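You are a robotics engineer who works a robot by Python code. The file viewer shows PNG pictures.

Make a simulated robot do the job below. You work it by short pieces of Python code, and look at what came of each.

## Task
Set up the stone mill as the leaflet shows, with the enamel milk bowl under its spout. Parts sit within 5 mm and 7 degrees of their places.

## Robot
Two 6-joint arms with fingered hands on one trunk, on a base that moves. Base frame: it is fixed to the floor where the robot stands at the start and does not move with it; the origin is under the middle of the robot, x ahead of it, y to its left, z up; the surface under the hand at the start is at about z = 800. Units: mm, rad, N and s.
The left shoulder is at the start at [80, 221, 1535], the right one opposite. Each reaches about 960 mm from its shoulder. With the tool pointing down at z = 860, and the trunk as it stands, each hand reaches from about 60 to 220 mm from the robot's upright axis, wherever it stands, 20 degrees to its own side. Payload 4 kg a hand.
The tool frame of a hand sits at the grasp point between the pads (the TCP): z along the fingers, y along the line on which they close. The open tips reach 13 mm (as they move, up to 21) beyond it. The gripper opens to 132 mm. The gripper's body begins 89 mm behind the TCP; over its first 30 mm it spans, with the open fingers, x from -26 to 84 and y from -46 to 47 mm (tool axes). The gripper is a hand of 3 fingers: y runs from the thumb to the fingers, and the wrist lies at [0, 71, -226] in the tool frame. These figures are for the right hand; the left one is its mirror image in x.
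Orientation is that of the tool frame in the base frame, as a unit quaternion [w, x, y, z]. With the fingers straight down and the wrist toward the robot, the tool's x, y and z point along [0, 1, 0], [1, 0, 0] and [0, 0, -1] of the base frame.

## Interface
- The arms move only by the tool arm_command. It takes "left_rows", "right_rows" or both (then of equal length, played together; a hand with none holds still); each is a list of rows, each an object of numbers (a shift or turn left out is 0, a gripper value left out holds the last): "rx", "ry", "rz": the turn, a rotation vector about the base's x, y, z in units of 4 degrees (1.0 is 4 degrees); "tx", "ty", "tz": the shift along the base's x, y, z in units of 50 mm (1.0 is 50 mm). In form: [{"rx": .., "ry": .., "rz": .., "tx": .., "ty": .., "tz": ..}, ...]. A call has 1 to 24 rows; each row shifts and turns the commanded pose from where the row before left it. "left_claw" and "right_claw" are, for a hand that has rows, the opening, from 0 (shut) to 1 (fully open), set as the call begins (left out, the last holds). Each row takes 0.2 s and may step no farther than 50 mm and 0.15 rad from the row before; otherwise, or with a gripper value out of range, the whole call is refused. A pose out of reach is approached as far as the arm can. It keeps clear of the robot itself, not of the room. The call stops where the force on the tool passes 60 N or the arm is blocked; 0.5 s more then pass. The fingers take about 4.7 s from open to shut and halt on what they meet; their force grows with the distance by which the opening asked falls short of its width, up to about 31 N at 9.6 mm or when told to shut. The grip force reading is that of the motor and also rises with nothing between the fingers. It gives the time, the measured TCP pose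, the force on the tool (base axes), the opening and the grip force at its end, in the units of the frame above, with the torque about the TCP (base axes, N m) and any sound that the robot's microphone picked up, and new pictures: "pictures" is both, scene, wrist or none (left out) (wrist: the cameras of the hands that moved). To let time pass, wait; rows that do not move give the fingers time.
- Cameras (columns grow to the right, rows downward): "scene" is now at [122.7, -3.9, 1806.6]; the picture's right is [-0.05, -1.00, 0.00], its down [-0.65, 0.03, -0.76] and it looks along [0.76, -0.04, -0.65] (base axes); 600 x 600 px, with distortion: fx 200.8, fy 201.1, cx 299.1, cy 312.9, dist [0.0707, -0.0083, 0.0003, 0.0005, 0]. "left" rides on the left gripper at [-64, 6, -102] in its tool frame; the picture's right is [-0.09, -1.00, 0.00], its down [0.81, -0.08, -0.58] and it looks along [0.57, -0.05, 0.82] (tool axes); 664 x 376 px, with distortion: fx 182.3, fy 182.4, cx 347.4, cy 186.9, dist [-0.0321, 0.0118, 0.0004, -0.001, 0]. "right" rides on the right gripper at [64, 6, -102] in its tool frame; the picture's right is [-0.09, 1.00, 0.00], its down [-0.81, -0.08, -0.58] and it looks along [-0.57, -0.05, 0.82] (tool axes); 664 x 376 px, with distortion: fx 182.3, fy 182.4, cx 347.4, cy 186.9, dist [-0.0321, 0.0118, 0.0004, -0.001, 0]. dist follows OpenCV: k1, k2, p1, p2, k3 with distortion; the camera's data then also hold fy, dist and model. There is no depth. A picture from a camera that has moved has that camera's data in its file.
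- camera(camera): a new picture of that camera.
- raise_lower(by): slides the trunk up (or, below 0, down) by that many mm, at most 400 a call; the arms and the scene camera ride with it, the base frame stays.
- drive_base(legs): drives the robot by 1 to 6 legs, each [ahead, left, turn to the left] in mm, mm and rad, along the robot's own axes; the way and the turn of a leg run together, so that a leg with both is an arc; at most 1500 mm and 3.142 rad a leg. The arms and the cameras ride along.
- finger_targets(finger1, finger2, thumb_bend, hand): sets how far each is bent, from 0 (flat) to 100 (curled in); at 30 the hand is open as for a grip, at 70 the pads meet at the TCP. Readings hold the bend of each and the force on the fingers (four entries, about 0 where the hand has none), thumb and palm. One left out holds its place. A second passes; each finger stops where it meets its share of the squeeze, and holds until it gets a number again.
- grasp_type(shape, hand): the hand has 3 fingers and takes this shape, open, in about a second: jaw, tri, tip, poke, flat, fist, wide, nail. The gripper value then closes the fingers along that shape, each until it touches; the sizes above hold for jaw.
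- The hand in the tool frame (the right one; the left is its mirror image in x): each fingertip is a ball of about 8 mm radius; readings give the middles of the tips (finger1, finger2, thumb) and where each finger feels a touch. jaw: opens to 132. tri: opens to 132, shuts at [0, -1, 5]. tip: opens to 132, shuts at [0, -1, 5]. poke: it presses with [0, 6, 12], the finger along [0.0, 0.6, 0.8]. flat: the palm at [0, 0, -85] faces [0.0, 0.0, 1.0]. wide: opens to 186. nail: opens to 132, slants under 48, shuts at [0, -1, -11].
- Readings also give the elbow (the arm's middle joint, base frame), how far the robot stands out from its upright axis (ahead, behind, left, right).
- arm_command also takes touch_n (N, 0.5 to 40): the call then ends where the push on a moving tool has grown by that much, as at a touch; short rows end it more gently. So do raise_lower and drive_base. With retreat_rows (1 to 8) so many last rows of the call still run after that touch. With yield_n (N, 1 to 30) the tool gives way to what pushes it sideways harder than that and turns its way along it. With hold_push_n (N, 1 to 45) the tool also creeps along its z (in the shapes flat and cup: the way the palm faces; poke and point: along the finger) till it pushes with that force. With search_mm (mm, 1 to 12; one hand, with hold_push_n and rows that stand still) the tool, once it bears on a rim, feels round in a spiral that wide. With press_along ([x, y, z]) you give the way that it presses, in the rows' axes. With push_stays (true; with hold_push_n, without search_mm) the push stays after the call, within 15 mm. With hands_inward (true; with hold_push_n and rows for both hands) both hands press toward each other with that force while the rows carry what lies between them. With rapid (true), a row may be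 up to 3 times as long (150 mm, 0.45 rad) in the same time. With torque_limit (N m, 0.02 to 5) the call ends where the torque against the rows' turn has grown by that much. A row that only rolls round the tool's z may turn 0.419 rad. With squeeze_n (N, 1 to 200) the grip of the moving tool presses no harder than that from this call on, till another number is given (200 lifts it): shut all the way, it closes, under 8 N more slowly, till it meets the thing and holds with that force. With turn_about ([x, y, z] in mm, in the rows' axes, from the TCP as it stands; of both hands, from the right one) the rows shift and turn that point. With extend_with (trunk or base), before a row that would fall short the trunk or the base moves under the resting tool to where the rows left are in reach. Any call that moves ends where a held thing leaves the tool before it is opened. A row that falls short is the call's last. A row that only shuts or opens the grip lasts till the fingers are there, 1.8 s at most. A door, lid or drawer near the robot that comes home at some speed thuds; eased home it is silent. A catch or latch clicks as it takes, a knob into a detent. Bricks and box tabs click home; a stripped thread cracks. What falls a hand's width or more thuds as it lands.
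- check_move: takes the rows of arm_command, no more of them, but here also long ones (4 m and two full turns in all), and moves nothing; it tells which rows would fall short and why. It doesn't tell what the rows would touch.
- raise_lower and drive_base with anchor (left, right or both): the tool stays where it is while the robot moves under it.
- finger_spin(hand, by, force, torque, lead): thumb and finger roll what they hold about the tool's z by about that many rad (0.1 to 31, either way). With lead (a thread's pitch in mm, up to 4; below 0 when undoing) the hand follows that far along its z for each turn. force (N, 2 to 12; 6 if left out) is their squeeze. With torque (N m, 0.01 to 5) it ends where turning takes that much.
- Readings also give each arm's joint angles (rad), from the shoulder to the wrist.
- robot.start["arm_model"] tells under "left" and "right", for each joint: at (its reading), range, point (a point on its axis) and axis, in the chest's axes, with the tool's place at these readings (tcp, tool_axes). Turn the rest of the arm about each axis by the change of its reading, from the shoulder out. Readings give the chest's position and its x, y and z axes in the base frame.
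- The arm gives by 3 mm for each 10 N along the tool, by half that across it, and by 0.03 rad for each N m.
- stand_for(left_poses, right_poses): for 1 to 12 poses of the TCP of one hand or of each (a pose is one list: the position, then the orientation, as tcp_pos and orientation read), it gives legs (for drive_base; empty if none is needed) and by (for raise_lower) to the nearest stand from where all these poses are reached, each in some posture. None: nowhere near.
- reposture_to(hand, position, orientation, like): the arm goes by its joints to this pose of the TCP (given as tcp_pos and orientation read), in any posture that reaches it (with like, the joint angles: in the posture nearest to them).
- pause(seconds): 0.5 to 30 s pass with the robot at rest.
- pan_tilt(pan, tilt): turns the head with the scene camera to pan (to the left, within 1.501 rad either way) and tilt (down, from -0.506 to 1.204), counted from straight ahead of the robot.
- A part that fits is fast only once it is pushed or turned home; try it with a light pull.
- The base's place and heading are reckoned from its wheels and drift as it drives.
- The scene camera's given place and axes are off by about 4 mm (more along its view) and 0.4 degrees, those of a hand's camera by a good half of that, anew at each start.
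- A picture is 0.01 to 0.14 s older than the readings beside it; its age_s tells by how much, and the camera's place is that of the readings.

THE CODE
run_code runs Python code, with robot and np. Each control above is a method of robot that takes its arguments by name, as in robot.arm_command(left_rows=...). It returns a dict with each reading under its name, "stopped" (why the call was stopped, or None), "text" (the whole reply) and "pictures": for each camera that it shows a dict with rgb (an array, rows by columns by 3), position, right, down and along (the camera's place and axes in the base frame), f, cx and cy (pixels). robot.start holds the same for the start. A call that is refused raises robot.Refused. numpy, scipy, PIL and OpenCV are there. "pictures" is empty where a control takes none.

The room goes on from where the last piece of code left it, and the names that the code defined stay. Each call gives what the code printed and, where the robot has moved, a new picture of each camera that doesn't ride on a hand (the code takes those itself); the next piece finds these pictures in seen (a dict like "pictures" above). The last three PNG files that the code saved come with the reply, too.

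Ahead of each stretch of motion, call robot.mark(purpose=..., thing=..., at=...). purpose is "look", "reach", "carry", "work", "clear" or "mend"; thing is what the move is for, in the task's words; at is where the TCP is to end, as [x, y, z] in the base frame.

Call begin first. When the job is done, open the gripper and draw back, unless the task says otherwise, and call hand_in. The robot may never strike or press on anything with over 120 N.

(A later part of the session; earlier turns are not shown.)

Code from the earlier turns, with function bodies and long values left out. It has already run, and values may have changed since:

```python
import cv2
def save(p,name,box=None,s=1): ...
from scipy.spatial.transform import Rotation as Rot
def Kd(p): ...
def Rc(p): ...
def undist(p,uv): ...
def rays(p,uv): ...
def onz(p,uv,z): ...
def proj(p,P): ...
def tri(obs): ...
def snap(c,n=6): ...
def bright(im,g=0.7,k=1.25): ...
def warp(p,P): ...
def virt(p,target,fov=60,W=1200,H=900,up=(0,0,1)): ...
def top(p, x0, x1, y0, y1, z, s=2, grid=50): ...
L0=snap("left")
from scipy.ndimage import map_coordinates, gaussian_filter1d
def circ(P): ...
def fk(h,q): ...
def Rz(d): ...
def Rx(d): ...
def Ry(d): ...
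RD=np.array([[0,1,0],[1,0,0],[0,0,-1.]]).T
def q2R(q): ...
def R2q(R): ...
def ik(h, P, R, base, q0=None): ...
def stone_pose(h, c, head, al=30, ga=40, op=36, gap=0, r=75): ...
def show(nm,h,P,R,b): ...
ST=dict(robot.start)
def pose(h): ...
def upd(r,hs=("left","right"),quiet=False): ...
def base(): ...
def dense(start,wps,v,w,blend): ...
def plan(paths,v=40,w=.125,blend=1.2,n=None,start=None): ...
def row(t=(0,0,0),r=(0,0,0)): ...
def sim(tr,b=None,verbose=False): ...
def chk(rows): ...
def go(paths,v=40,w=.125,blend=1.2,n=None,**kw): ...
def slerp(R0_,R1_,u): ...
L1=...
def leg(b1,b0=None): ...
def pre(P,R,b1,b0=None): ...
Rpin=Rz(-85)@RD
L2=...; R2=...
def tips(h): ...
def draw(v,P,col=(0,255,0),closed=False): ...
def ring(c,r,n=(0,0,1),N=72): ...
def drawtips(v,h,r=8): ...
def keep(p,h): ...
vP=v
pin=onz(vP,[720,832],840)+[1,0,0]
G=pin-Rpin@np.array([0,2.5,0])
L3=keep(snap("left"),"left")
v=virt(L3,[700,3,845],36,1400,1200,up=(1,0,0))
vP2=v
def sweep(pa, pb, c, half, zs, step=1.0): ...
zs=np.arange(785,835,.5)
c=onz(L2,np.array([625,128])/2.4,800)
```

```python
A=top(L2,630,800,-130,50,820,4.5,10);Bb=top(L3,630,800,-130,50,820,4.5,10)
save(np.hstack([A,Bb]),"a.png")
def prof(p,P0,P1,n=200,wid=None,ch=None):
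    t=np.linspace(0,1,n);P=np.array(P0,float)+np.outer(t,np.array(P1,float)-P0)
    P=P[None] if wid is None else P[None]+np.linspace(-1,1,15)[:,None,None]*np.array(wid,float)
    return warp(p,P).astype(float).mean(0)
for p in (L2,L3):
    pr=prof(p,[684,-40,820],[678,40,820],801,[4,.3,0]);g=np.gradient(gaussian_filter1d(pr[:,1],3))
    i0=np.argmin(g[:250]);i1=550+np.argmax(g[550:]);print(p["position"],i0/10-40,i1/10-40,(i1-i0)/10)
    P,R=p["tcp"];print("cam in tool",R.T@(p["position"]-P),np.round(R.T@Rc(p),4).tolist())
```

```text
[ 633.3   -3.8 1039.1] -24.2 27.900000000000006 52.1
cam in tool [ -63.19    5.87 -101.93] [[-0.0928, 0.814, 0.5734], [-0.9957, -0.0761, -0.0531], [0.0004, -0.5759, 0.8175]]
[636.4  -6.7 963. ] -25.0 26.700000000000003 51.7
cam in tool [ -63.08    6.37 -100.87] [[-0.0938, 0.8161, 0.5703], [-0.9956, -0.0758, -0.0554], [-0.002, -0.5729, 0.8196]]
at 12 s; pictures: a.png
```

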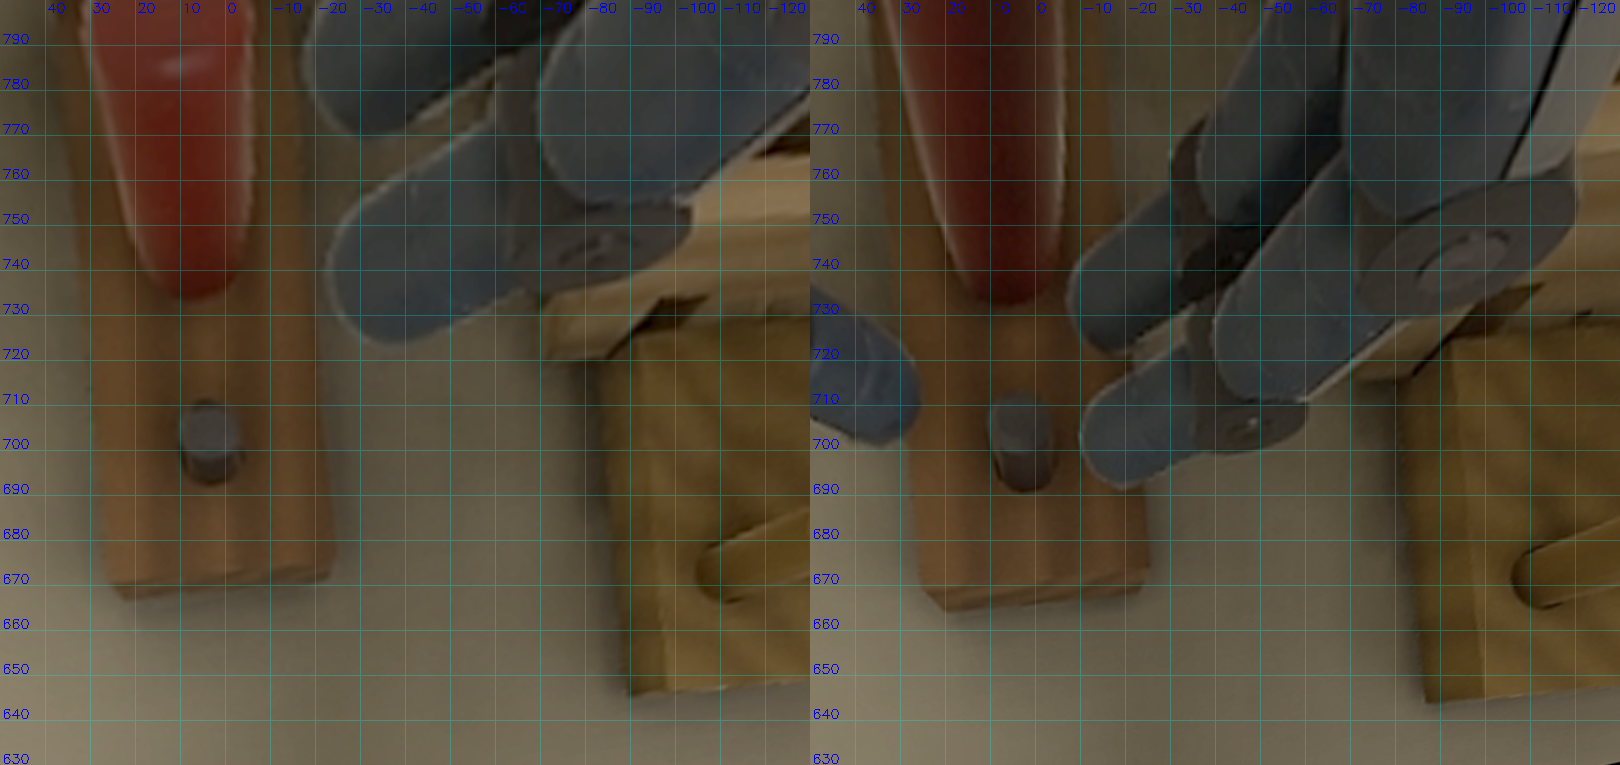

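```python
def rel(h,d,R=None,**kw):
    P,R_=pose(h);return go({h:[(P+np.array(d,float),R_ if R is None else R)]},**kw)
def still(h,n=1,**kw): return upd(robot.arm_command(**{h+"_rows":[row()]*n},**kw),(h,))
rel("left",[0,.6,-24.5],v=15)
r=still("left",1,left_claw=0,squeeze_n=10);print(r["text"])
L4=keep(snap("left"),"left")
v=virt(L4,[700,3,835],36,1200,1000,up=(1,0,0));drawtips(v,"left");save(v,"a.png")
```

```text
t 12.8 stopped: None {'left_touch': [[-13.0, 17.9, 14.5], [10.3, 19.3, 13.6], None], "left joints allow a turn about the tool's z of": [1.396, -1.047]}
  left [699.2   4.4 840.2] [0.003, 0.999, 0.043, 0.002] F [-1.2 -0.4  7.1] T [-0.15  0.01 -0.05] w 25.2 gf 0.0 ff [4.1, 3.6, 0.1, 0.0, 0.2, 0.0] q [ 0.32 -0.06  1.47 -0.67 -1.57 -1.31]
t 14.8 stopped: None {'left_mean force': [-0.56, -1.21, 7.64], 'left_touch': [[-8.1, 3.8, 9.2], [4.7, 1.6, 2.6], [0.4, -22.0, 14.2]], 'right_mean force': [-0.05, 0.2, -0.01], "left joints allow a turn about the tool's z of": [1.396, -1.047]}
  left [699.8   5.  838.4] [-0.002, 0.999, 0.045, 0.0] F [0.8 0.9 5.2] T [ 0.08  0.05 -0.01] w 13.4 gf 9.9 ff [9.7, 2.4, 0.0, 0.0, 8.2, 0.0] q [ 0.31 -0.05  1.46 -0.68 -1.57 -1.31]
time: 14.8
left_tcp_pos: [699.8, 5.0, 838.4]
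left_orientation: [-0.002, 0.999, 0.045, 0.0]
left_contact_force: [0.8, 0.9, 5.2]
left_mean force: [-0.56, -1.21, 7.64]
left_torque: [0.08, 0.05, -0.01]
left_grip_width: 13.4
left_gripper_force: 9.9
left_shape: jaw
left_bend: [71.0, 72.0, 62.0]
left_finger forces: [9.7, 2.4, 0.0, 0.0, 8.2, 0.0]
left_fingertips: [[-12.6, 7.0, 3.0], [12.1, 5.1, 2.8], [0.2, -21.1, 4.5]]
left_touch: [[-8.1, 3.8, 9.2], [4.7, 1.6, 2.6], [0.4, -22.0, 14.2]]
left_joint angles: [0.309, -0.052, 0.0, 1.459, -0.684, -1.574, -1.309]
left_elbow: [377.4, -28.5, 1157.5]
right_tcp_pos: [674.2, -562.0, 958.3]
right_orientation: [0.01, 0.759, 0.487, 0.431]
right_contact_force: [-0.3, -0.3, 1.2]
right_mean force: [-0.05, 0.2, -0.01]
right_torque: [-0.03, 0.01, 0.02]
right_grip_width: 34.0
right_gripper_force: 0.0
right_shape: jaw
right_bend: [60.0, 60.0, 60.0]
right_finger forces: [0.1, 0.1, 0.0, 0.1, 0.0, 0.1]
right_fingertips: [[12.0, 24.6, 5.0], [-12.0, 24.0, 5.1], [0.4, -26.5, 4.6]]
right_joint angles: [0.157, 0.274, 0.0, 1.253, 0.628, -1.864, -0.333]
right_elbow: [290.7, -502.3, 1182.0]
left joints allow a turn about the tool's z of: [1.396, -1.047]
trunk travel left (down, up): [-787.0, 53.0]
robot x, y, heading: [192.1, -193.3, -0.427]
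stands out: [635.0, 290.0, 451.0, 352.0]
chest position: [196.6, -193.5, 1534.4]
chest axes: [[0.9109, -0.4127, -0.0017], [0.4127, 0.9109, -0.0001], [0.0015, -0.0006, 1.0]]
head pan, tilt: [-0.047, 0.703]
at 15 s; pictures: scene, a.png
```

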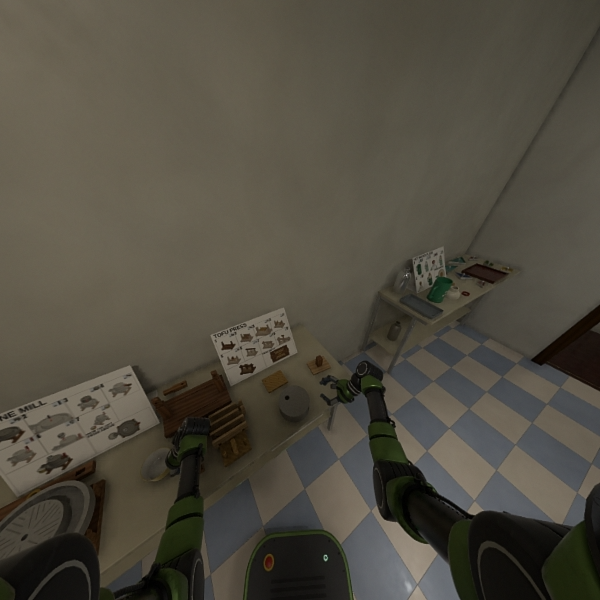

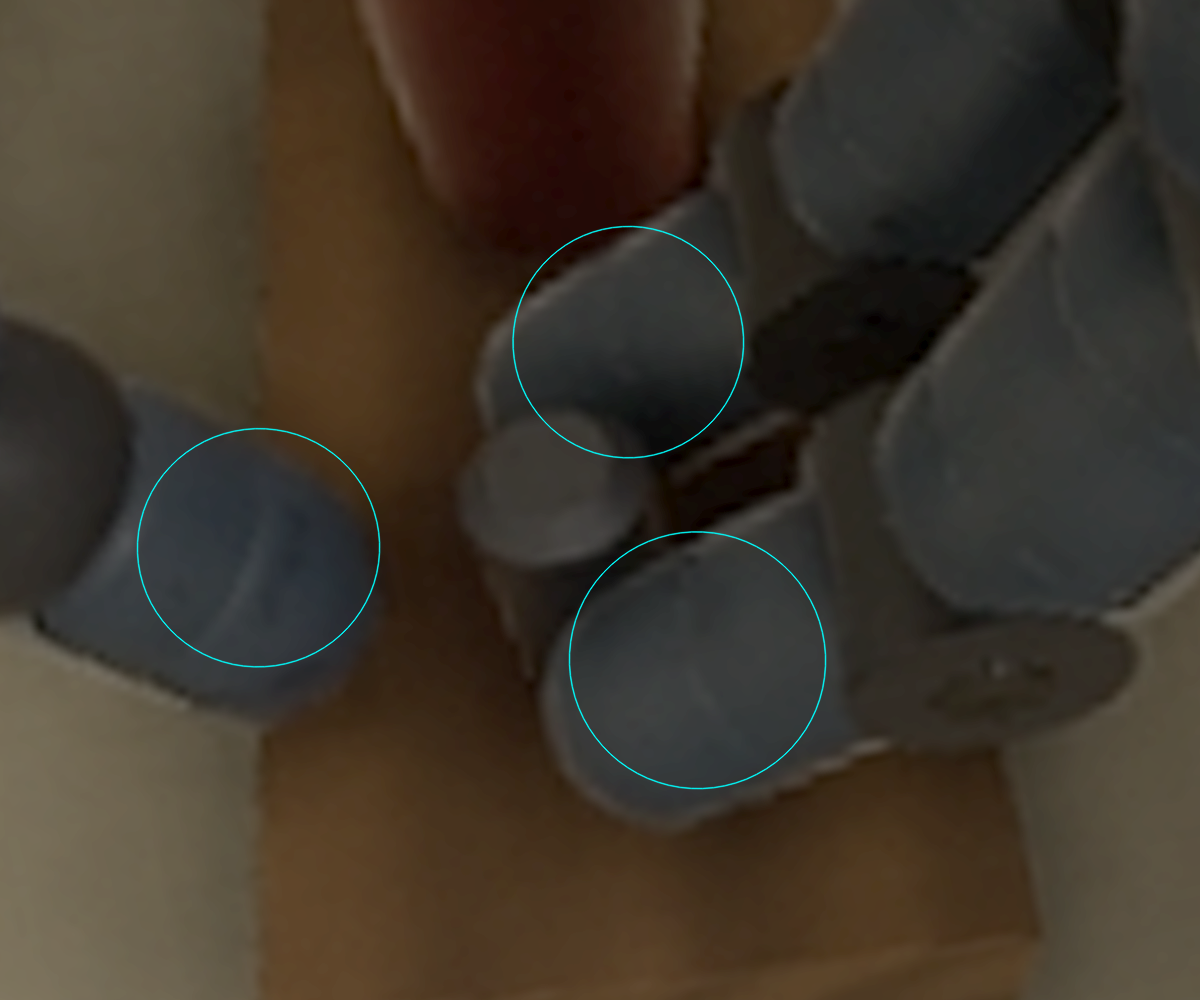

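```python
def rows1(h,steps,**kw): return upd(robot.arm_command(**{h+"_rows":[row(s) for s in steps]},**kw),(h,))
robot.mark(purpose="reach",thing="pivot pin of the stone mill",at=[699,5,841])
rows1("left",[(0,0.5,3.5),(0,0,0),(0,0,0),(0,0,0)],left_claw=0,squeeze_n=10)
print(ST["left_fingertips"],ST["left_bend"])
L4=keep(snap("left"),"left")
v=virt(L4,[700,3,835],36,1200,1000,up=(1,0,0));drawtips(v,"left");save(v,"a.png")
```

```text
t 16.2 stopped: None {'left_mean force': [-0.28, -0.15, -0.21], 'left_touch': [[-5.9, 1.9, 4.5], [6.4, 0.3, 3.2], [0.7, -6.0, 1.2]], 'right_mean force': [-0.1, -0.05, 0.09], "left joints allow a turn about the tool's z of": [1.396, -0.873]}
  left [698.8   6.3 839.7] [-0.001, 0.999, 0.044, -0.001] F [ 0.  -0.3  0.4] T [ 0.   -0.03  0.03] w 9.2 gf 8.8 ff [4.6, 3.9, 0.0, 0.0, 2.6, 0.0] q [ 0.31 -0.06  1.47 -0.68 -1.58 -1.31]
[[-11.4, 3.9, 3.6], [11.7, 2.2, 3.3], [-0.1, -12.8, 2.3]] [72.0, 73.0, 65.0]
at 16 s; pictures: scene, a.png
```

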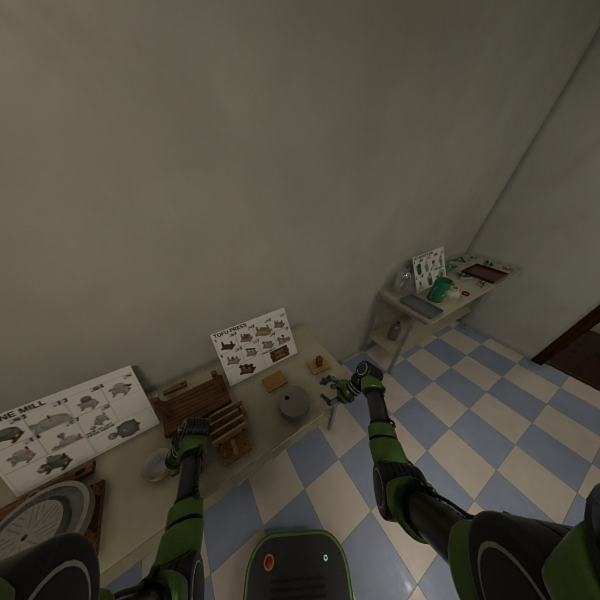

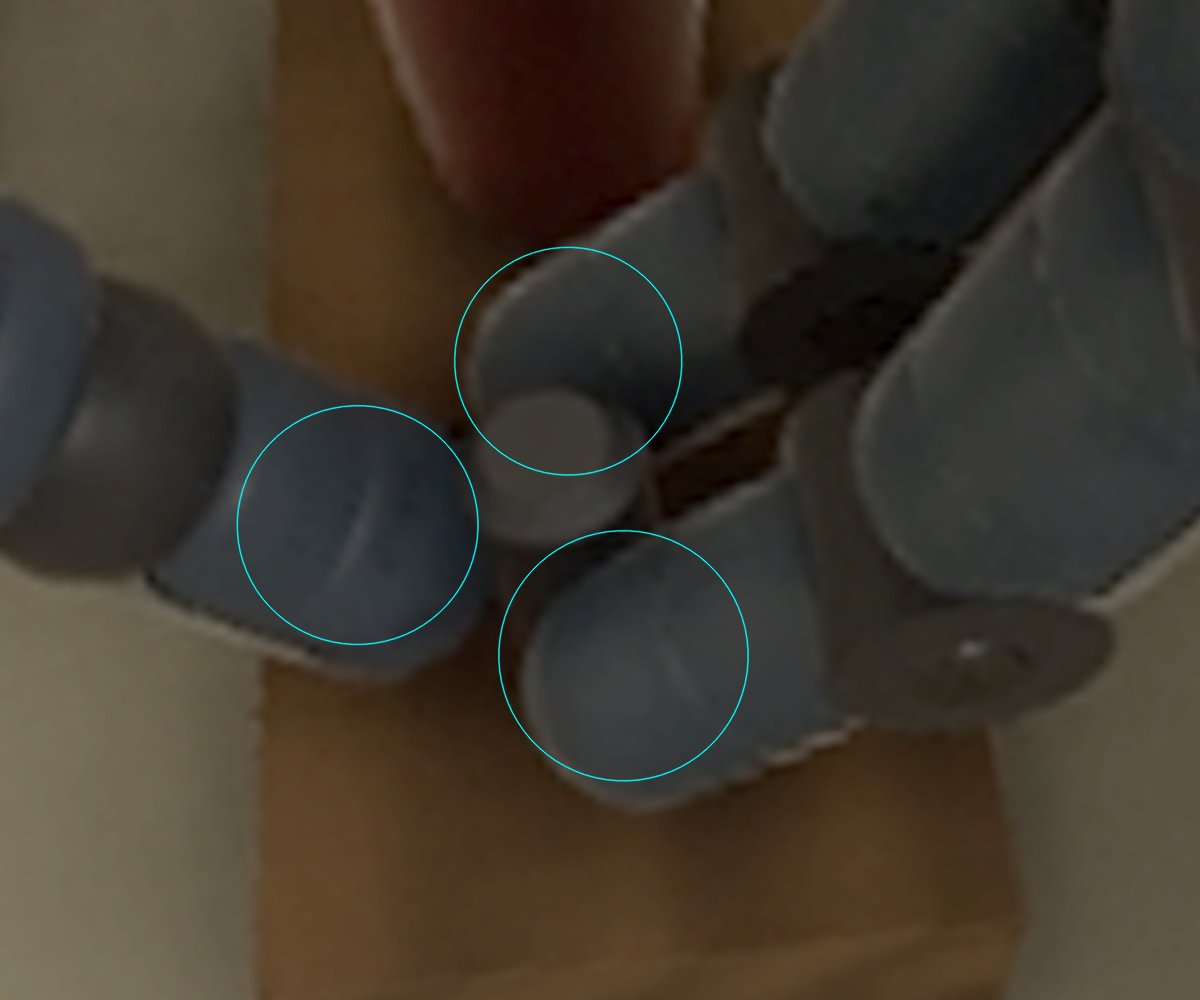

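```python
robot.mark(purpose="carry",thing="pivot pin of the stone mill",at=[714,388,1012])
r=rows1("left",[(0,0,4),(0,0,7),(0,0,9),(0,0,10)])
L5=keep(snap("left"),"left")
ok=r.get("left_touch") and all(x is not None for x in r["left_touch"]) and r["stopped"] is None and r["left_contact_force"][2]>-1.8
v=virt(L5,pose("left")[0]+[0,0,-10],36,1000,900,up=(1,0,0));save(v,"a.png")
Rbed=Rz(-70)@RD
rows,tr=plan({"left":[([699,40,915],None),([705,220,1005],Rz(-77)@RD),([714,388,1012],Rbed)]},v=40);sim(tr);print(ok)
```

```text
t 17.6 stopped: None {'left_touch': [[-5.7, 1.7, 3.7], [5.8, -0.2, 3.4], [-0.5, -6.0, 2.2]], "left joints allow a turn about the tool's z of": [1.396, -0.698]}
  left [698.    4.2 869.8] [-0.001, 0.999, 0.044, 0.0] F [-0.2 -0.6 -0.9] T [-0.02 -0.01 -0.02] w 5.7 gf 10.3 ff [5.6, 5.4, 0.0, 0.1, 5.4, 0.1] q [ 0.31 -0.08  1.58 -0.69 -1.65 -1.37]
sim left rows 13 worst err 0.0 min margin 0.33 [ 1.17  0.38  1.43 -0.64 -1.51 -2.02]
True
at 18 s; pictures: scene, a.png
```

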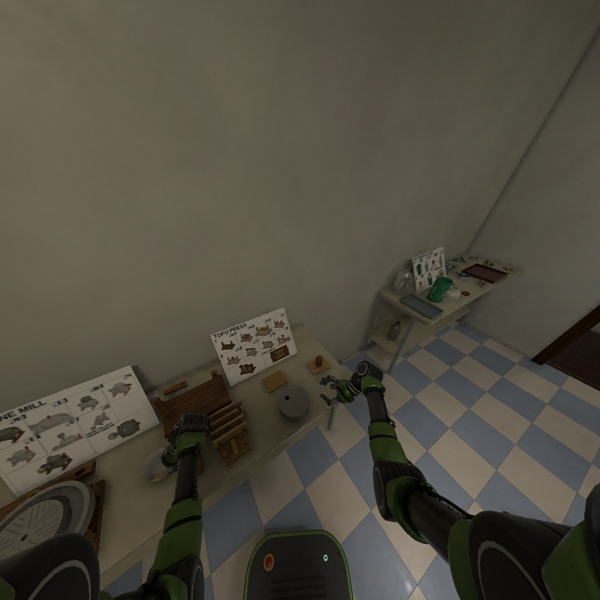

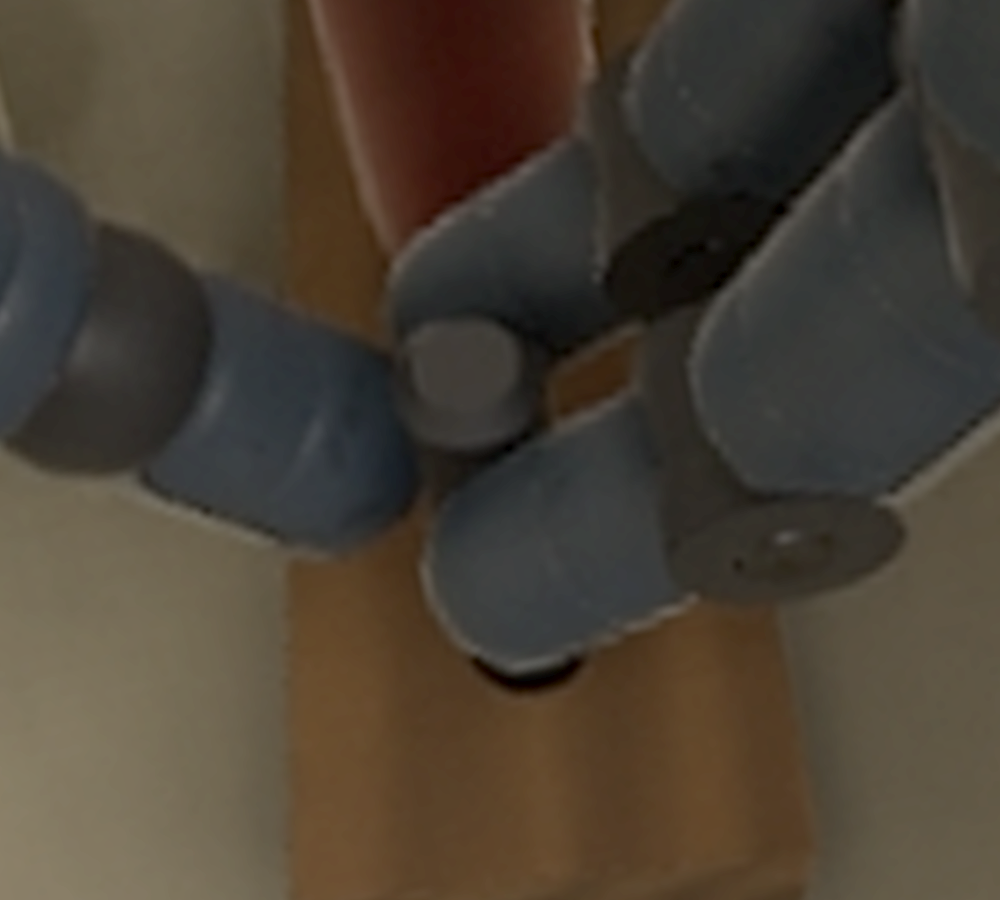

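```python
upd(robot.arm_command(**rows),("left",))
L6=keep(snap("left"),"left");S3=snap("scene")
save(bright(L6["rgb"]),"a.png",None,2.4)
save(top(L6,570,860,240,600,937,4.2,20),"b.png")
save(virt(S3,[714,388,980],16,1000,1000),"c.png")
```

```text
t 21.4 stopped: None {'left_touch': [[-6.1, 2.5, 4.8], [5.9, -0.3, 2.7], [-0.1, -6.6, 2.2]], "left joints allow a turn about the tool's z of": [0.873, -0.873]}
  left [ 716.9  390.6 1012. ] [0.0, 0.985, 0.174, -0.001] F [ 0.3  0.5 -0.6] T [-0.01  0.06 -0.01] w 5.7 gf 10.0 ff [5.5, 5.5, 0.1, 0.0, 5.3, 0.0] q [ 1.16  0.38  1.42 -0.64 -1.5  -2.01]
at 21 s; pictures: scene, a.png, b.png, c.png
```

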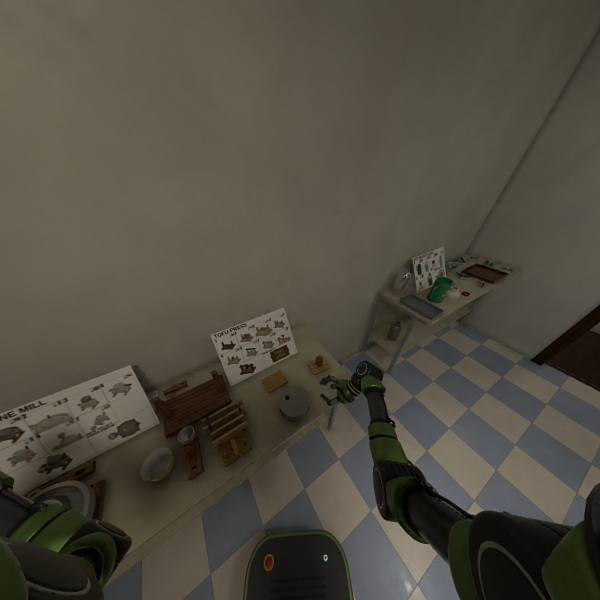

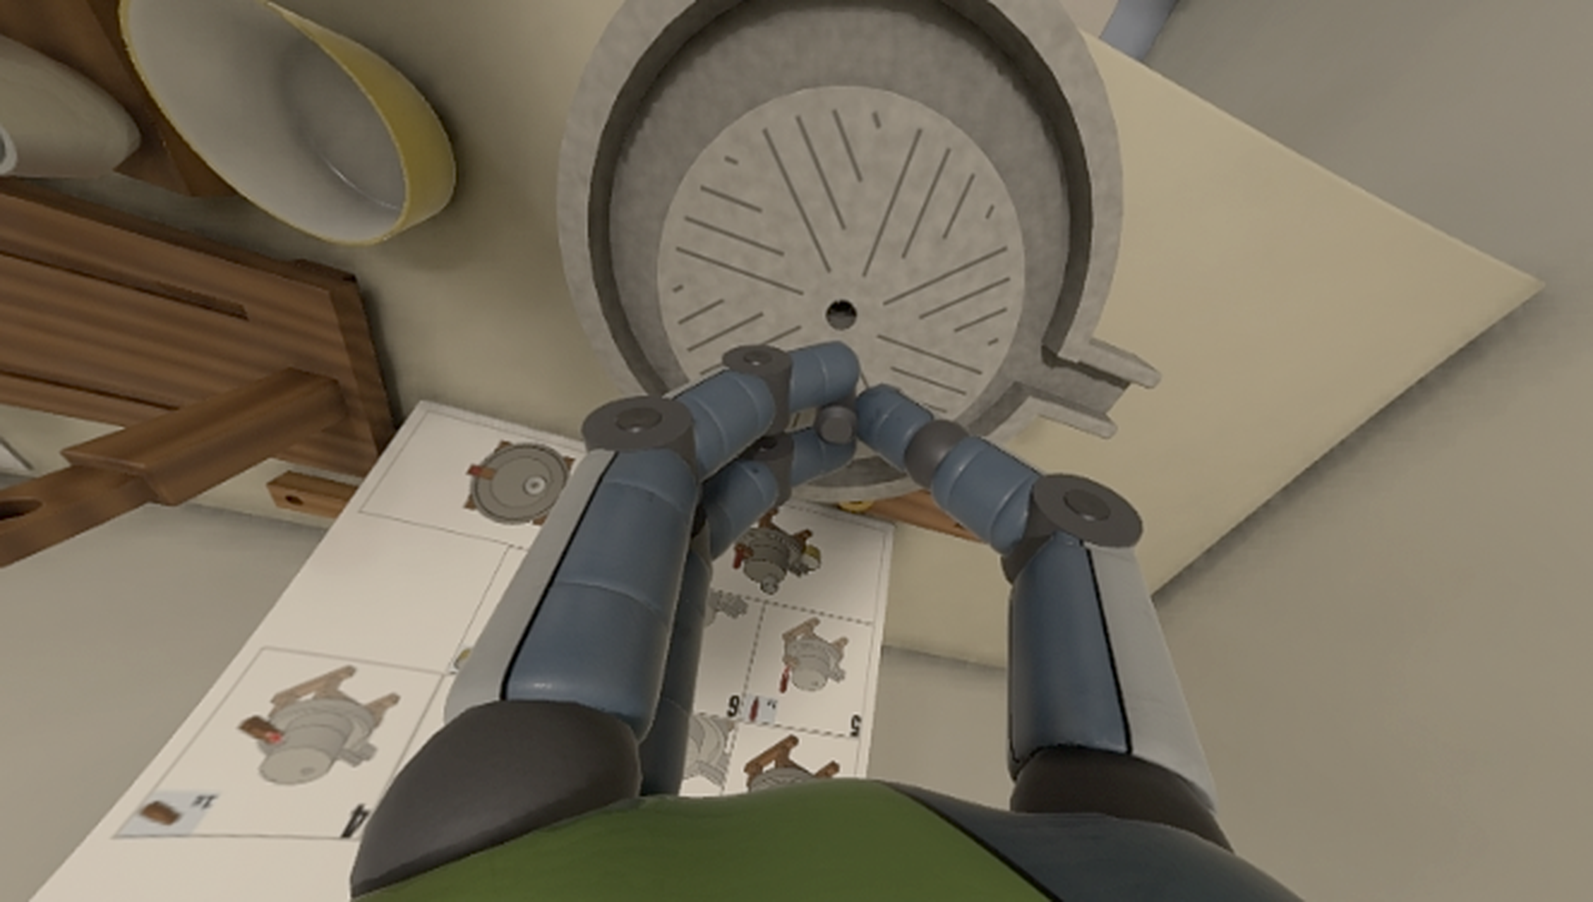

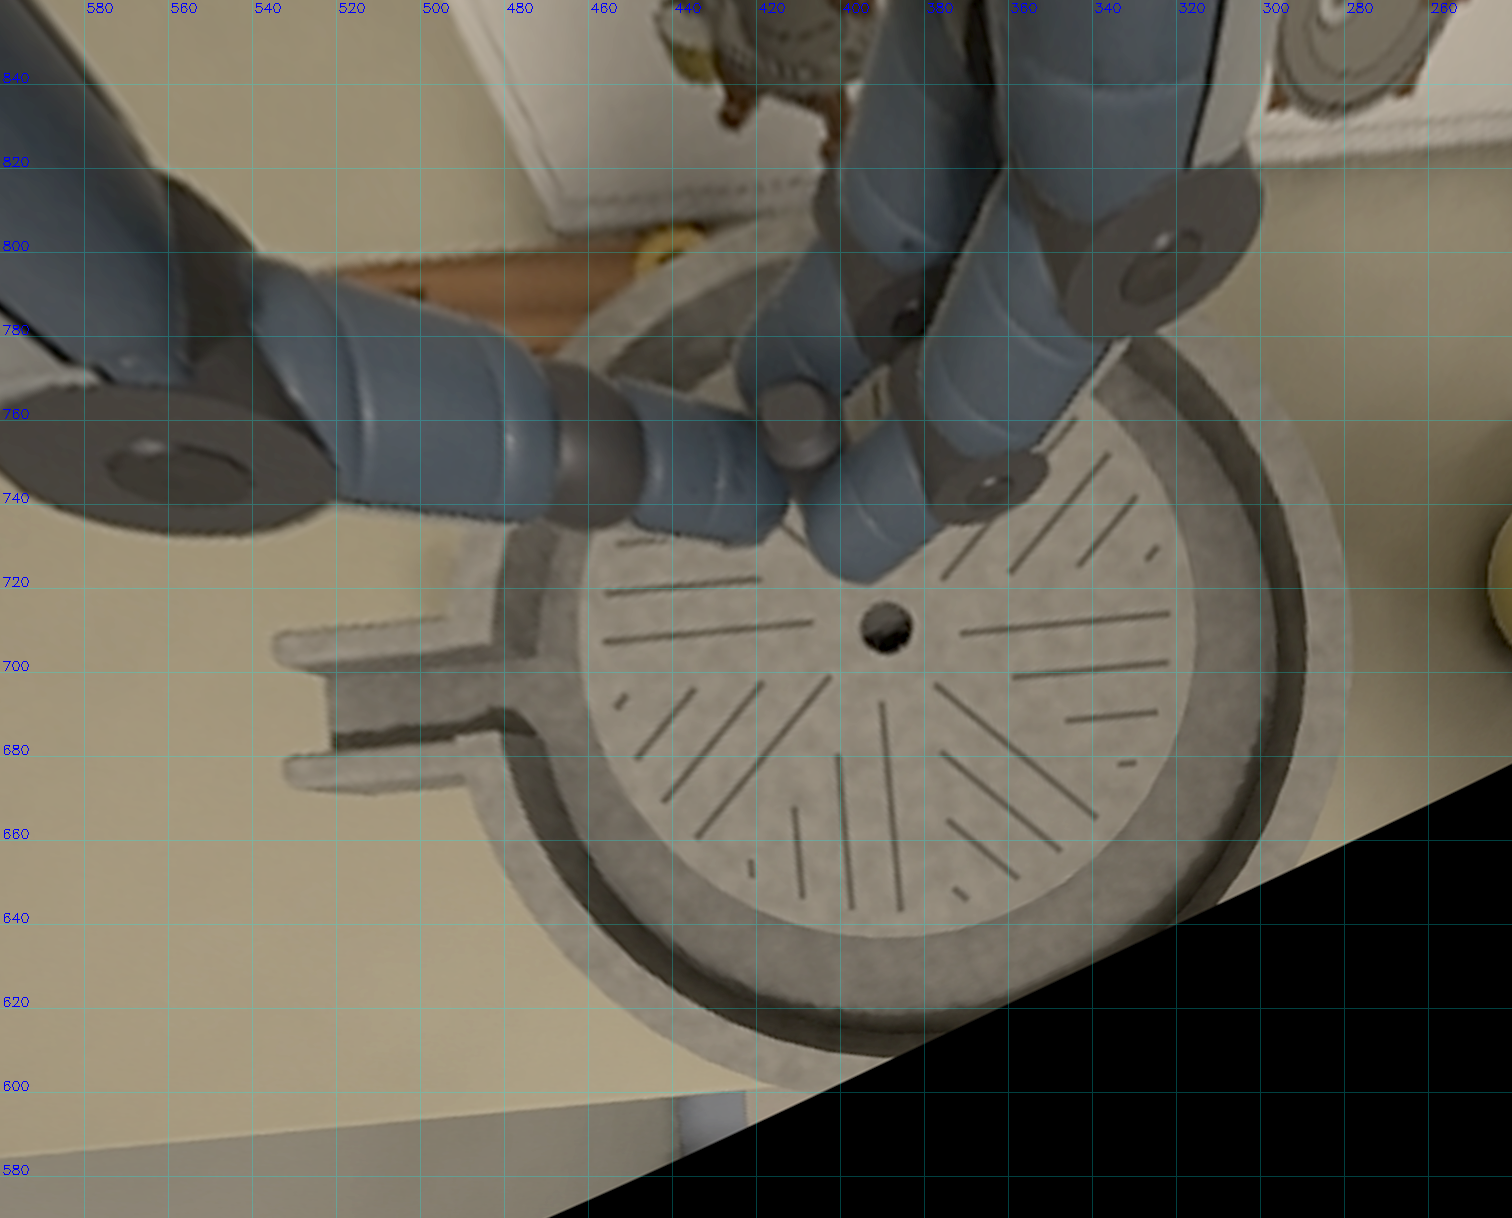

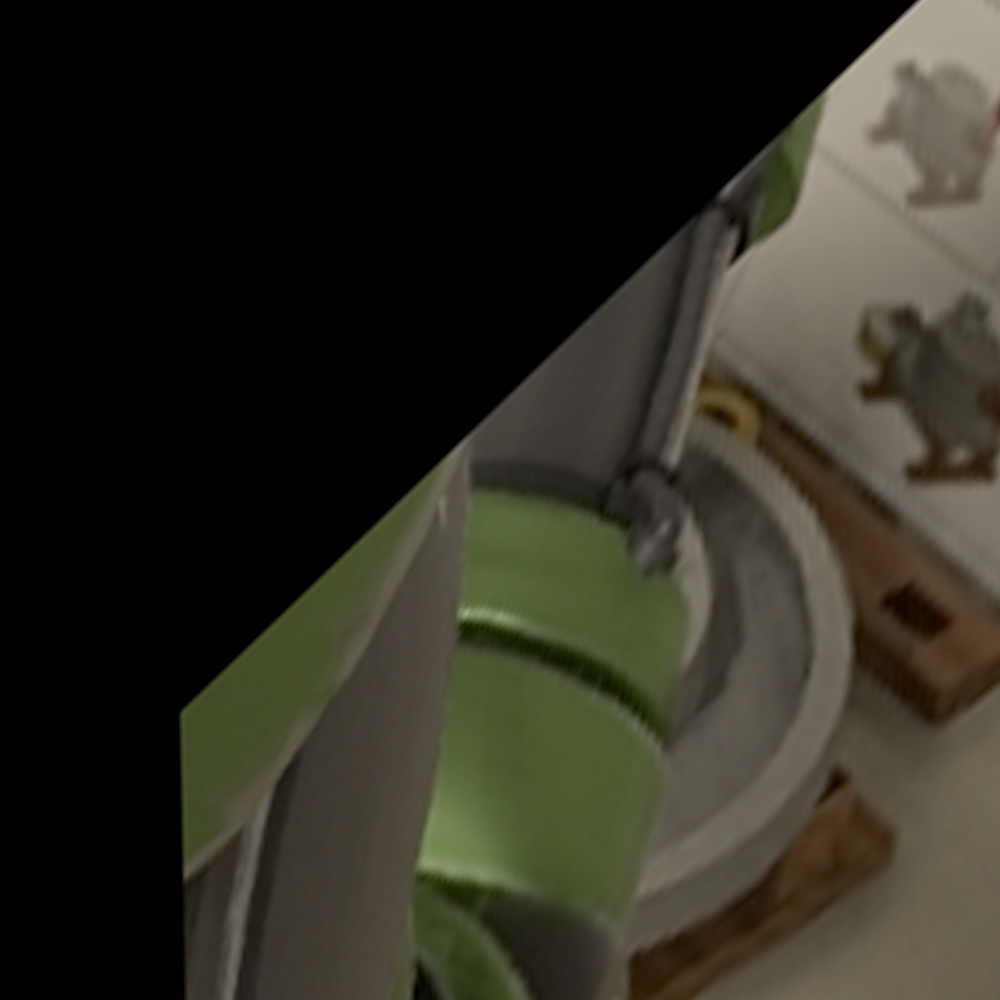

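```python
def edgefit(p,c,r,sign,a0=0,a1=360,w=5,N=90,ch=None,sig=.8,ret=False,it=2):
    # sign: +1 if it gets brighter outward, -1 darker, 0 either
    c=np.array(c,float)
    for k in range(it):
        t=np.radians(np.linspace(a0,a1,N));rr=np.arange(r-w,r+w,.1)
        P=np.stack([c[0]+np.outer(np.cos(t),rr),c[1]+np.outer(np.sin(t),rr),np.full((N,len(rr)),c[2])],-1)
        uv=proj(p,P);img=p["rgb"].astype(float);img=img.mean(2) if ch is None else img@np.array(ch,float)
        I=map_coordinates(img,[uv[...,1],uv[...,0]],order=3,mode="nearest")
        g=gaussian_filter1d(I,sig*10,axis=1,order=1,mode="nearest");g=np.abs(g) if sign==0 else sign*g
        j=g.argmax(1);E=P[np.arange(N),j];H,W=img.shape;u=uv[np.arange(N),j]
        m=(g.max(1)>.3*np.median(g.max(1)))&(u[:,0]>1)&(u[:,1]>1)&(u[:,0]<W-2)&(u[:,1]<H-2)
        x,s=circ(E[m]);d=np.abs(np.linalg.norm(E[:,:2]-x[:2],axis=1)-x[2]);m&=d<max(.5,3*np.median(d[m]));x,s=circ(E[m])
        c[:2]=x[:2];r=x[2];w=min(w,3)
    return (x,s,E[m]) if ret else (x,round(s,2),int(m.sum()))
def intool(p,X): P,R=p["tcp"];return (np.array(X)-P)@R
for z in (930,935,940):
    x,s,n=edgefit(L6,[710.5,389,z],74,-1,85,320);h=edgefit(L6,[x[0],x[1],z],6.2,1,w=2.5)
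    print(z,x,s,n,h,intool(L6,[x[0],x[1],z]))
print("L0",[(z,edgefit(L0,[718.9-.2*(z-930),391.2-1.4*(z-930),z],76.6-.46*(z-930),-1,130,420)) for z in (930,935)])
print("L1",[(z,edgefit(L1,[718,388,z],75,-1,-90,60,w=8)) for z in (930,935)])
for p in (L3,L4,L5,L6): print(intool(p,p["position"]))
def crop(p,u,v,h=40,s=8): 
    return cv2.resize(bright(p["rgb"][v-h:v+h,u-h:u+h]),None,fx=s,fy=s,interpolation=cv2.INTER_CUBIC)
def norm(im): im=im.astype(float);return np.clip((im-np.percentile(im,1))/(np.percentile(im,97)-np.percentile(im,1))*255,0,255).astype(np.uint8)
save(np.hstack([norm(crop(p,348,165,32,9)) for p in (L4,L5,L6)]),"a.png")
v5=virt(L5,L5["tcp"][0]+[0,0,-10],36,1000,900,up=(1,0,0));e=onz(v5,[[472,660],[495,682],[528,691],[560,683],[585,658]],825);print(circ(e),intool(L5,e[2]))
print("pin top in tool",intool(L5,onz(v5,[466,362],L5["tcp"][0][2]+4)))
```

```text
930 [712.46 389.98  76.43] 0.13 89 (array([712.6 , 390.12,   6.49]), 0.11, 90) [-4.22 -0.91 82.01]
935 [711.04 389.23  74.36] 0.13 89 (array([711.18, 389.36,   6.31]), 0.11, 90) [-5.82 -0.69 77.01]
940 [709.62 388.47  72.29] 0.12 89 (array([709.76, 388.6 ,   6.13]), 0.11, 90) [-7.43 -0.47 72.01]
L0 [(930, (array([718.42, 391.8 ,  76.95]), 0.26, 82)), (935, (array([717.39, 384.79,  74.66]), 0.23, 80))]
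L1 [(930, (array([717.72, 387.82,  75.44]), 0.11, 76)), (935, (array([716.65, 385.03,  73.09]), 0.11, 76))]
[ -63.08    6.37 -100.87]
[ -63.34    7.76 -103.3 ]
[ -62.59    5.01 -102.52]
[ -63.46    7.34 -102.38]
(array([695.9 ,   4.53,   6.58]), 0.03397968278382252) [-8.62 -1.15 44.8 ]
pin top in tool [ 0.15 -1.26 -4.  ]
at 21 s; pictures: a.png
```

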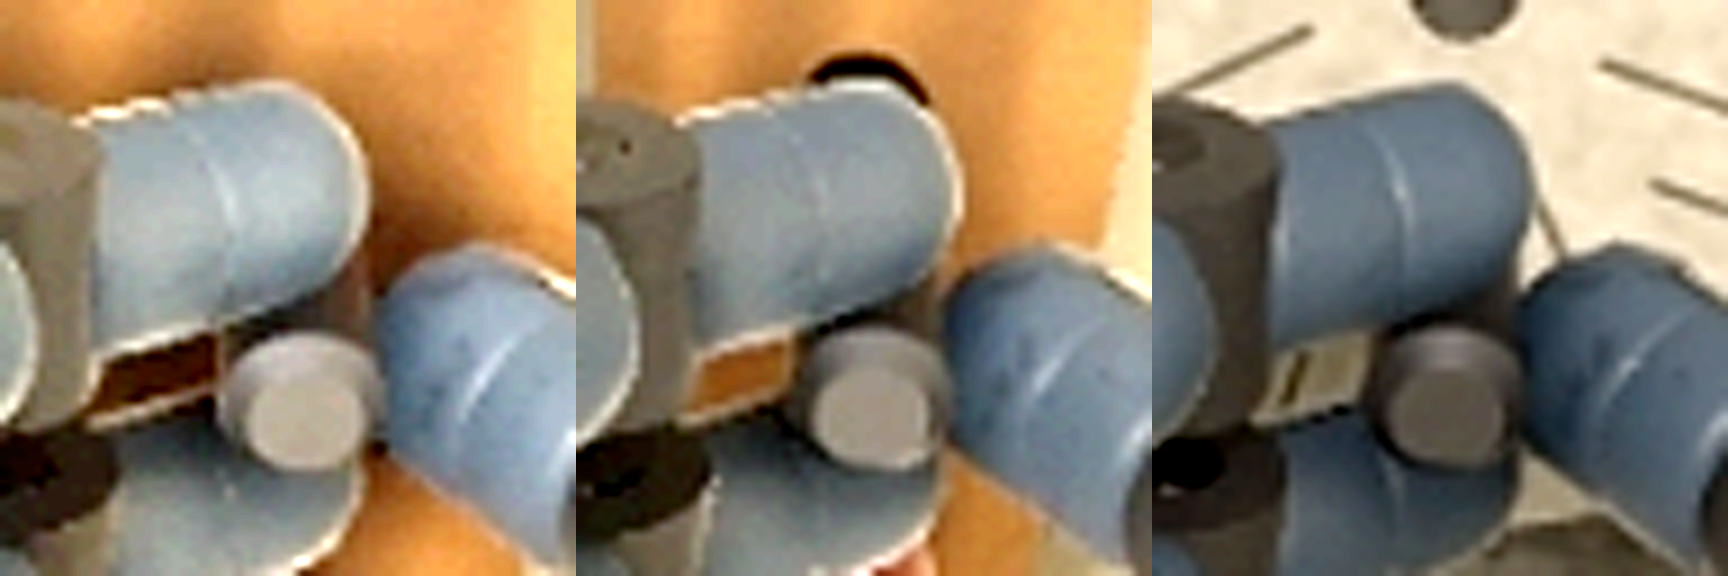

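```python
CAMP={"left":np.array([-61.3,5.8,-102.2]),"right":np.array([62.2,4.8,-102.2])}
CAMR={"left":Rot.from_matrix(np.array([p["tcp"][1].T@Rc(p) for p in (L2,L3,L4,L5,L6)])).mean().as_matrix()}
M=np.diag([-1,1,1.]);CAMR["right"]=M@CAMR["left"]@M
print(CAMR)
def look(h,n=6):
    p=snap(h,n);P,R=pose(h)
    R2_=Rc(p)@CAMR[h].T;R=slerp(R,R2_,.5)
    P2=p["position"]-R@np.array([-63.5 if h=="left" else 63.5,6,-102.2]);P=(P+P2)/2
    p["tcp"]=(P,R);p["position"]=P+R@CAMP[h];Rr_=R@CAMR[h];p["right"],p["down"],p["along"]=Rr_.T
    p["tips"]=np.array(ST[h+"_fingertips"])@R.T+P
    return p
rows1("left",[np.array([-3.65,1.1,-33])*k for k in (.2,.35,.3,.15)])
L7=look("left");print(L7["tcp"][0])
for z in (930,933.5,937):
    x,s,n=edgefit(L7,[712,389,z],75,-1,85,320);print(z,x,s,n,intool(L7,[x[0],x[1],z]))
save(np.hstack([norm(crop(p,348,160,32,9)) for p in (L5,L7)]),"a.png")
```

```text
{'left': array([[-0.09,  0.81,  0.57],
       [-1.  , -0.07, -0.05],
       [-0.  , -0.57,  0.82]]), 'right': array([[-0.09, -0.81, -0.57],
       [ 1.  , -0.07, -0.05],
       [ 0.  , -0.57,  0.82]])}
t 22.7 stopped: None {'left_touch': [[-6.5, 1.8, 4.4], [5.9, 0.0, 2.3], [-0.5, -6.0, 1.9]], "left joints allow a turn about the tool's z of": [0.873, -1.047]}
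  left [712.1 390.7 978.3] [0.0, 0.985, 0.174, -0.001] F [ 0.4 -0.6 -1. ] T [0.   0.02 0.  ] w 5.7 gf 10.2 ff [5.4, 5.5, 0.0, 0.0, 5.2, 0.0] q [ 1.17  0.36  1.34 -0.64 -1.43 -1.97]
[712.44 390.19 978.34]
930 [714.02 391.86  76.67] 0.11 84 [ 2.16 -1.   48.33]
933.5 [712.71 391.22  74.89] 0.11 84 [ 0.69 -0.85 44.84]
937 [711.38 390.56  73.1 ] 0.11 84 [-0.79 -0.68 41.34]
at 23 s; pictures: scene, a.png
```

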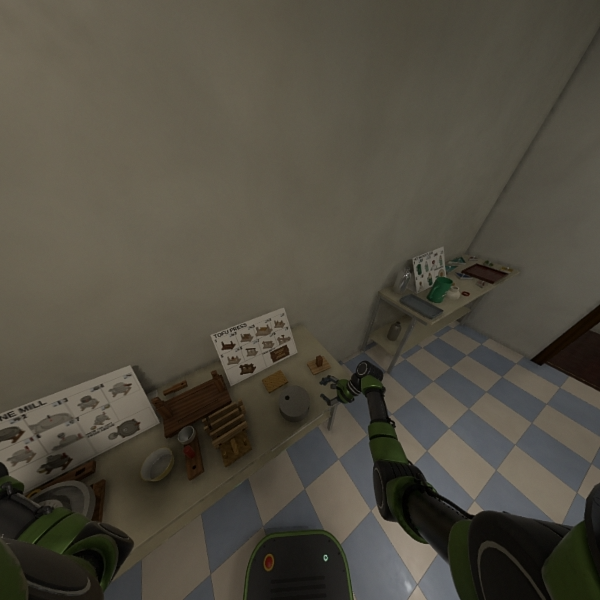

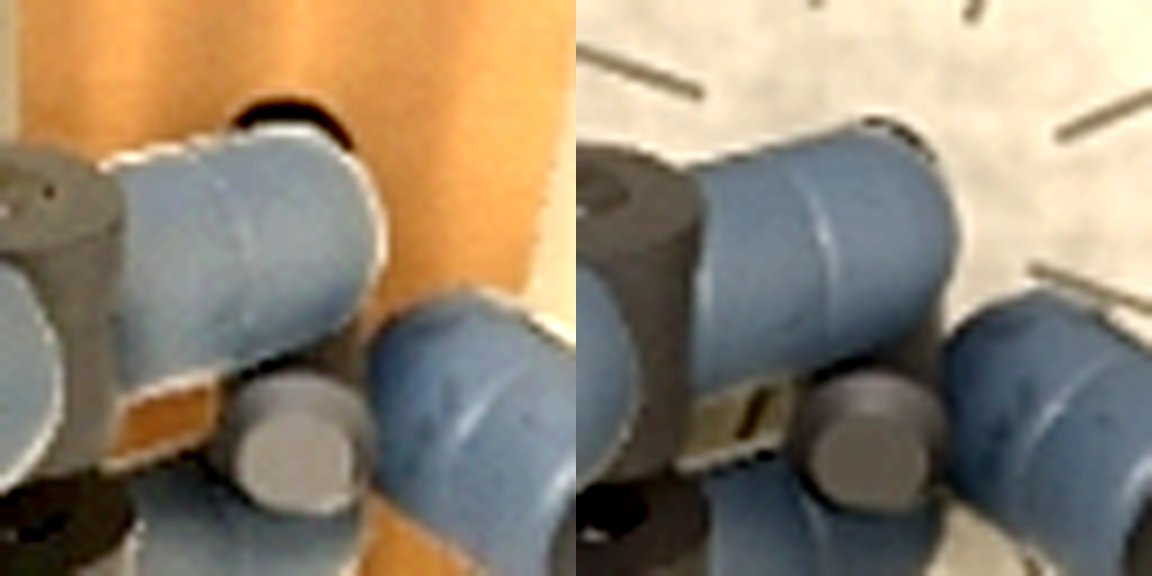

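```python
robot.mark(purpose="carry",thing="pivot pin of the stone mill",at=[713,391,949])
r=rows1("left",[(.47,.92,-3)]+[(0,0,-2.5)]*4+[(0,0,-2.75)]*6,touch_n=3)
L8=look("left");print(L8["tcp"][0])
x,s,n=edgefit(L8,[712,391,933.3],75,-1,95,310);print(x,s,n,intool(L8,[x[0],x[1],933.3]))
save(np.hstack([norm(crop(p,348,160,32,9)) for p in (L7,L8)]),"a.png")
```

```text
t 25.5 stopped: None {'left_touch': [[-5.6, 1.6, 3.6], [5.8, 0.6, 3.6], [0.1, -6.7, 2.2]], "left joints allow a turn about the tool's z of": [0.873, -5.061]}
  left [712.9 391.  949.6] [0.0, 0.985, 0.174, -0.001] F [2.  0.4 1.5] T [-0.01 -0.03  0.01] w 4.3 gf 7.3 ff [4.1, 6.5, 0.0, 0.0, 2.8, 0.0] q [ 1.17  0.36  1.25 -0.65 -1.36 -1.91]
[713.57 391.05 948.9 ]
[714.22 391.47  75.17] 0.11 85 [ 0.78 -0.16 15.6 ]
at 26 s; pictures: scene, a.png
```

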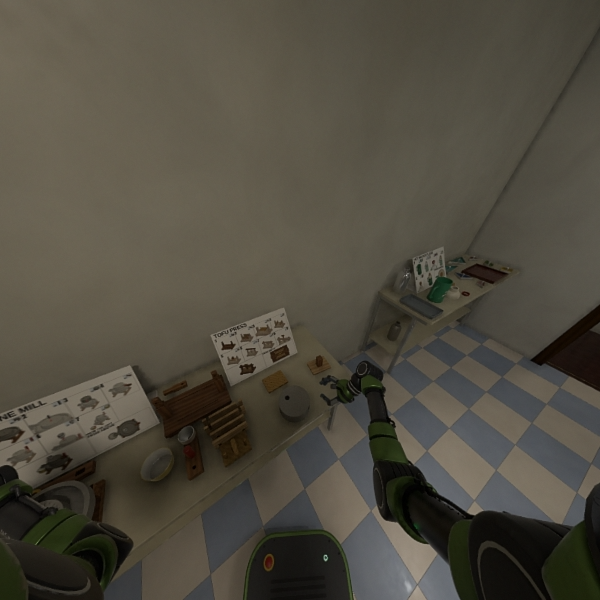

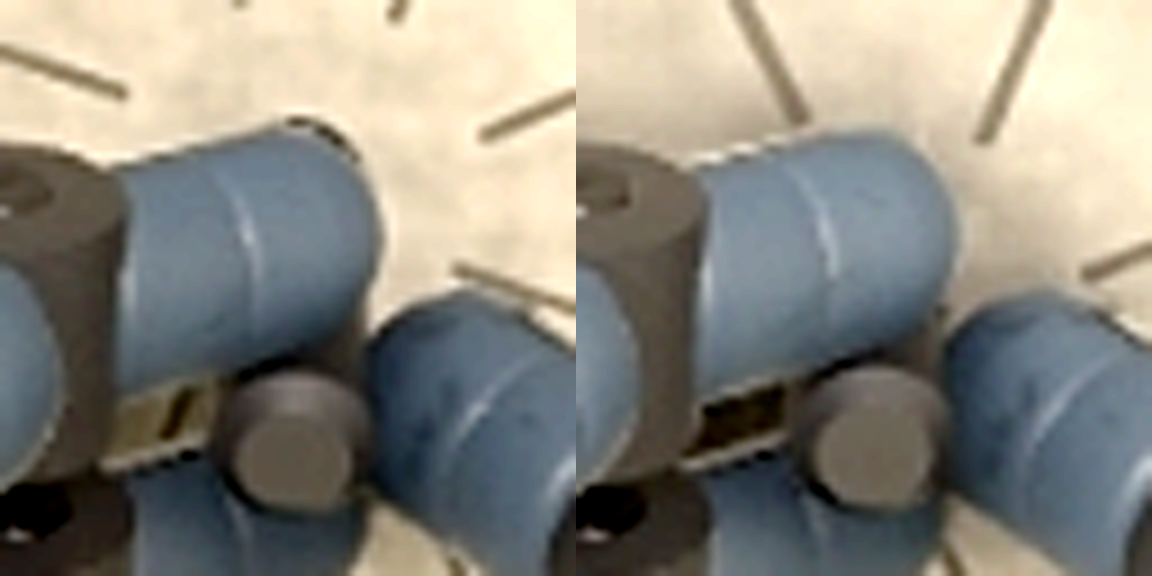

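```python
robot.mark(purpose="work",thing="pivot pin of the stone mill",at=[714,391,947])
r=rows1("left",[(.4,.1,-1.2),(0,0,-1.2),(0,0,0),(0,0,0)],touch_n=6)
L9=look("left");print(L9["tcp"][0],ST["left_fingertips"])
x,s,n=edgefit(L9,[712,391,933.3],75,-1,95,310);print(x,s,n,intool(L9,[x[0],x[1],933.3]))
save(np.hstack([norm(crop(p,348,160,32,9)) for p in (L8,L9)]+[norm(crop(L6,350,131,12,24))]),"a.png")
# runner, from the right hand that waits beside it
R3=look("right")
for z in (858,862,866): print(z,edgefit(R3,[738,-446,z],74,0,0,360,w=8,ch=(1,0,-1),it=3),edgefit(R3,onz(R3,np.array([731,175])/2.4,z),11.5,1,w=4))
for z in (800,804): print(z,edgefit(R3,[738,-446,z],74,0,190,290,w=8,ch=(1,0,-1),it=3))
save(top(R3,620,860,-560,-330,862,5,20),"b.png")
```

```text
t 26.7 stopped: None {'left_mean force': [0.73, -0.56, 2.83], 'left_touch': [[-8.0, 1.0, 6.4], [6.1, 0.5, 2.0], [0.0, -5.5, 1.3]], 'right_mean force': [-0.12, 0.11, 0.38], "left joints allow a turn about the tool's z of": [0.873, -5.061]}
  left [713.4 391.6 948.8] [0.0, 0.985, 0.174, -0.002] F [ 0.3 -1.4  2.4] T [-0.03  0.01  0.02] w 2.8 gf 9.7 ff [9.7, 6.2, 0.0, 0.1, 5.9, 0.0] q [ 1.17  0.37  1.24 -0.65 -1.35 -1.91]
[713.43 391.57 948.89] [[-12.3, 2.4, 4.0], [11.9, 0.0, 4.0], [-0.1, -11.8, 2.3]]
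[714.32 391.6   76.01] 0.12 84 [ 0.9   0.29 15.59]
858 (array([ 737.77, -447.22,   73.84]), 0.48, 74) (array([ 762.06, -421.84,   11.19]), 0.15, 90)
862 (array([ 735.45, -449.4 ,   72.4 ]), 0.46, 73) (array([ 759.3 , -424.52,   10.97]), 0.15, 90)
866 (array([ 733.19, -451.61,   70.99]), 0.4, 70) (array([ 756.55, -427.19,   10.75]), 0.15, 90)
800 (array([ 737.99, -447.7 ,   74.71]), 0.88, 81)
804 (array([ 735.93, -449.83,   73.17]), 0.8, 81)
at 27 s; pictures: scene, a.png, b.png
```

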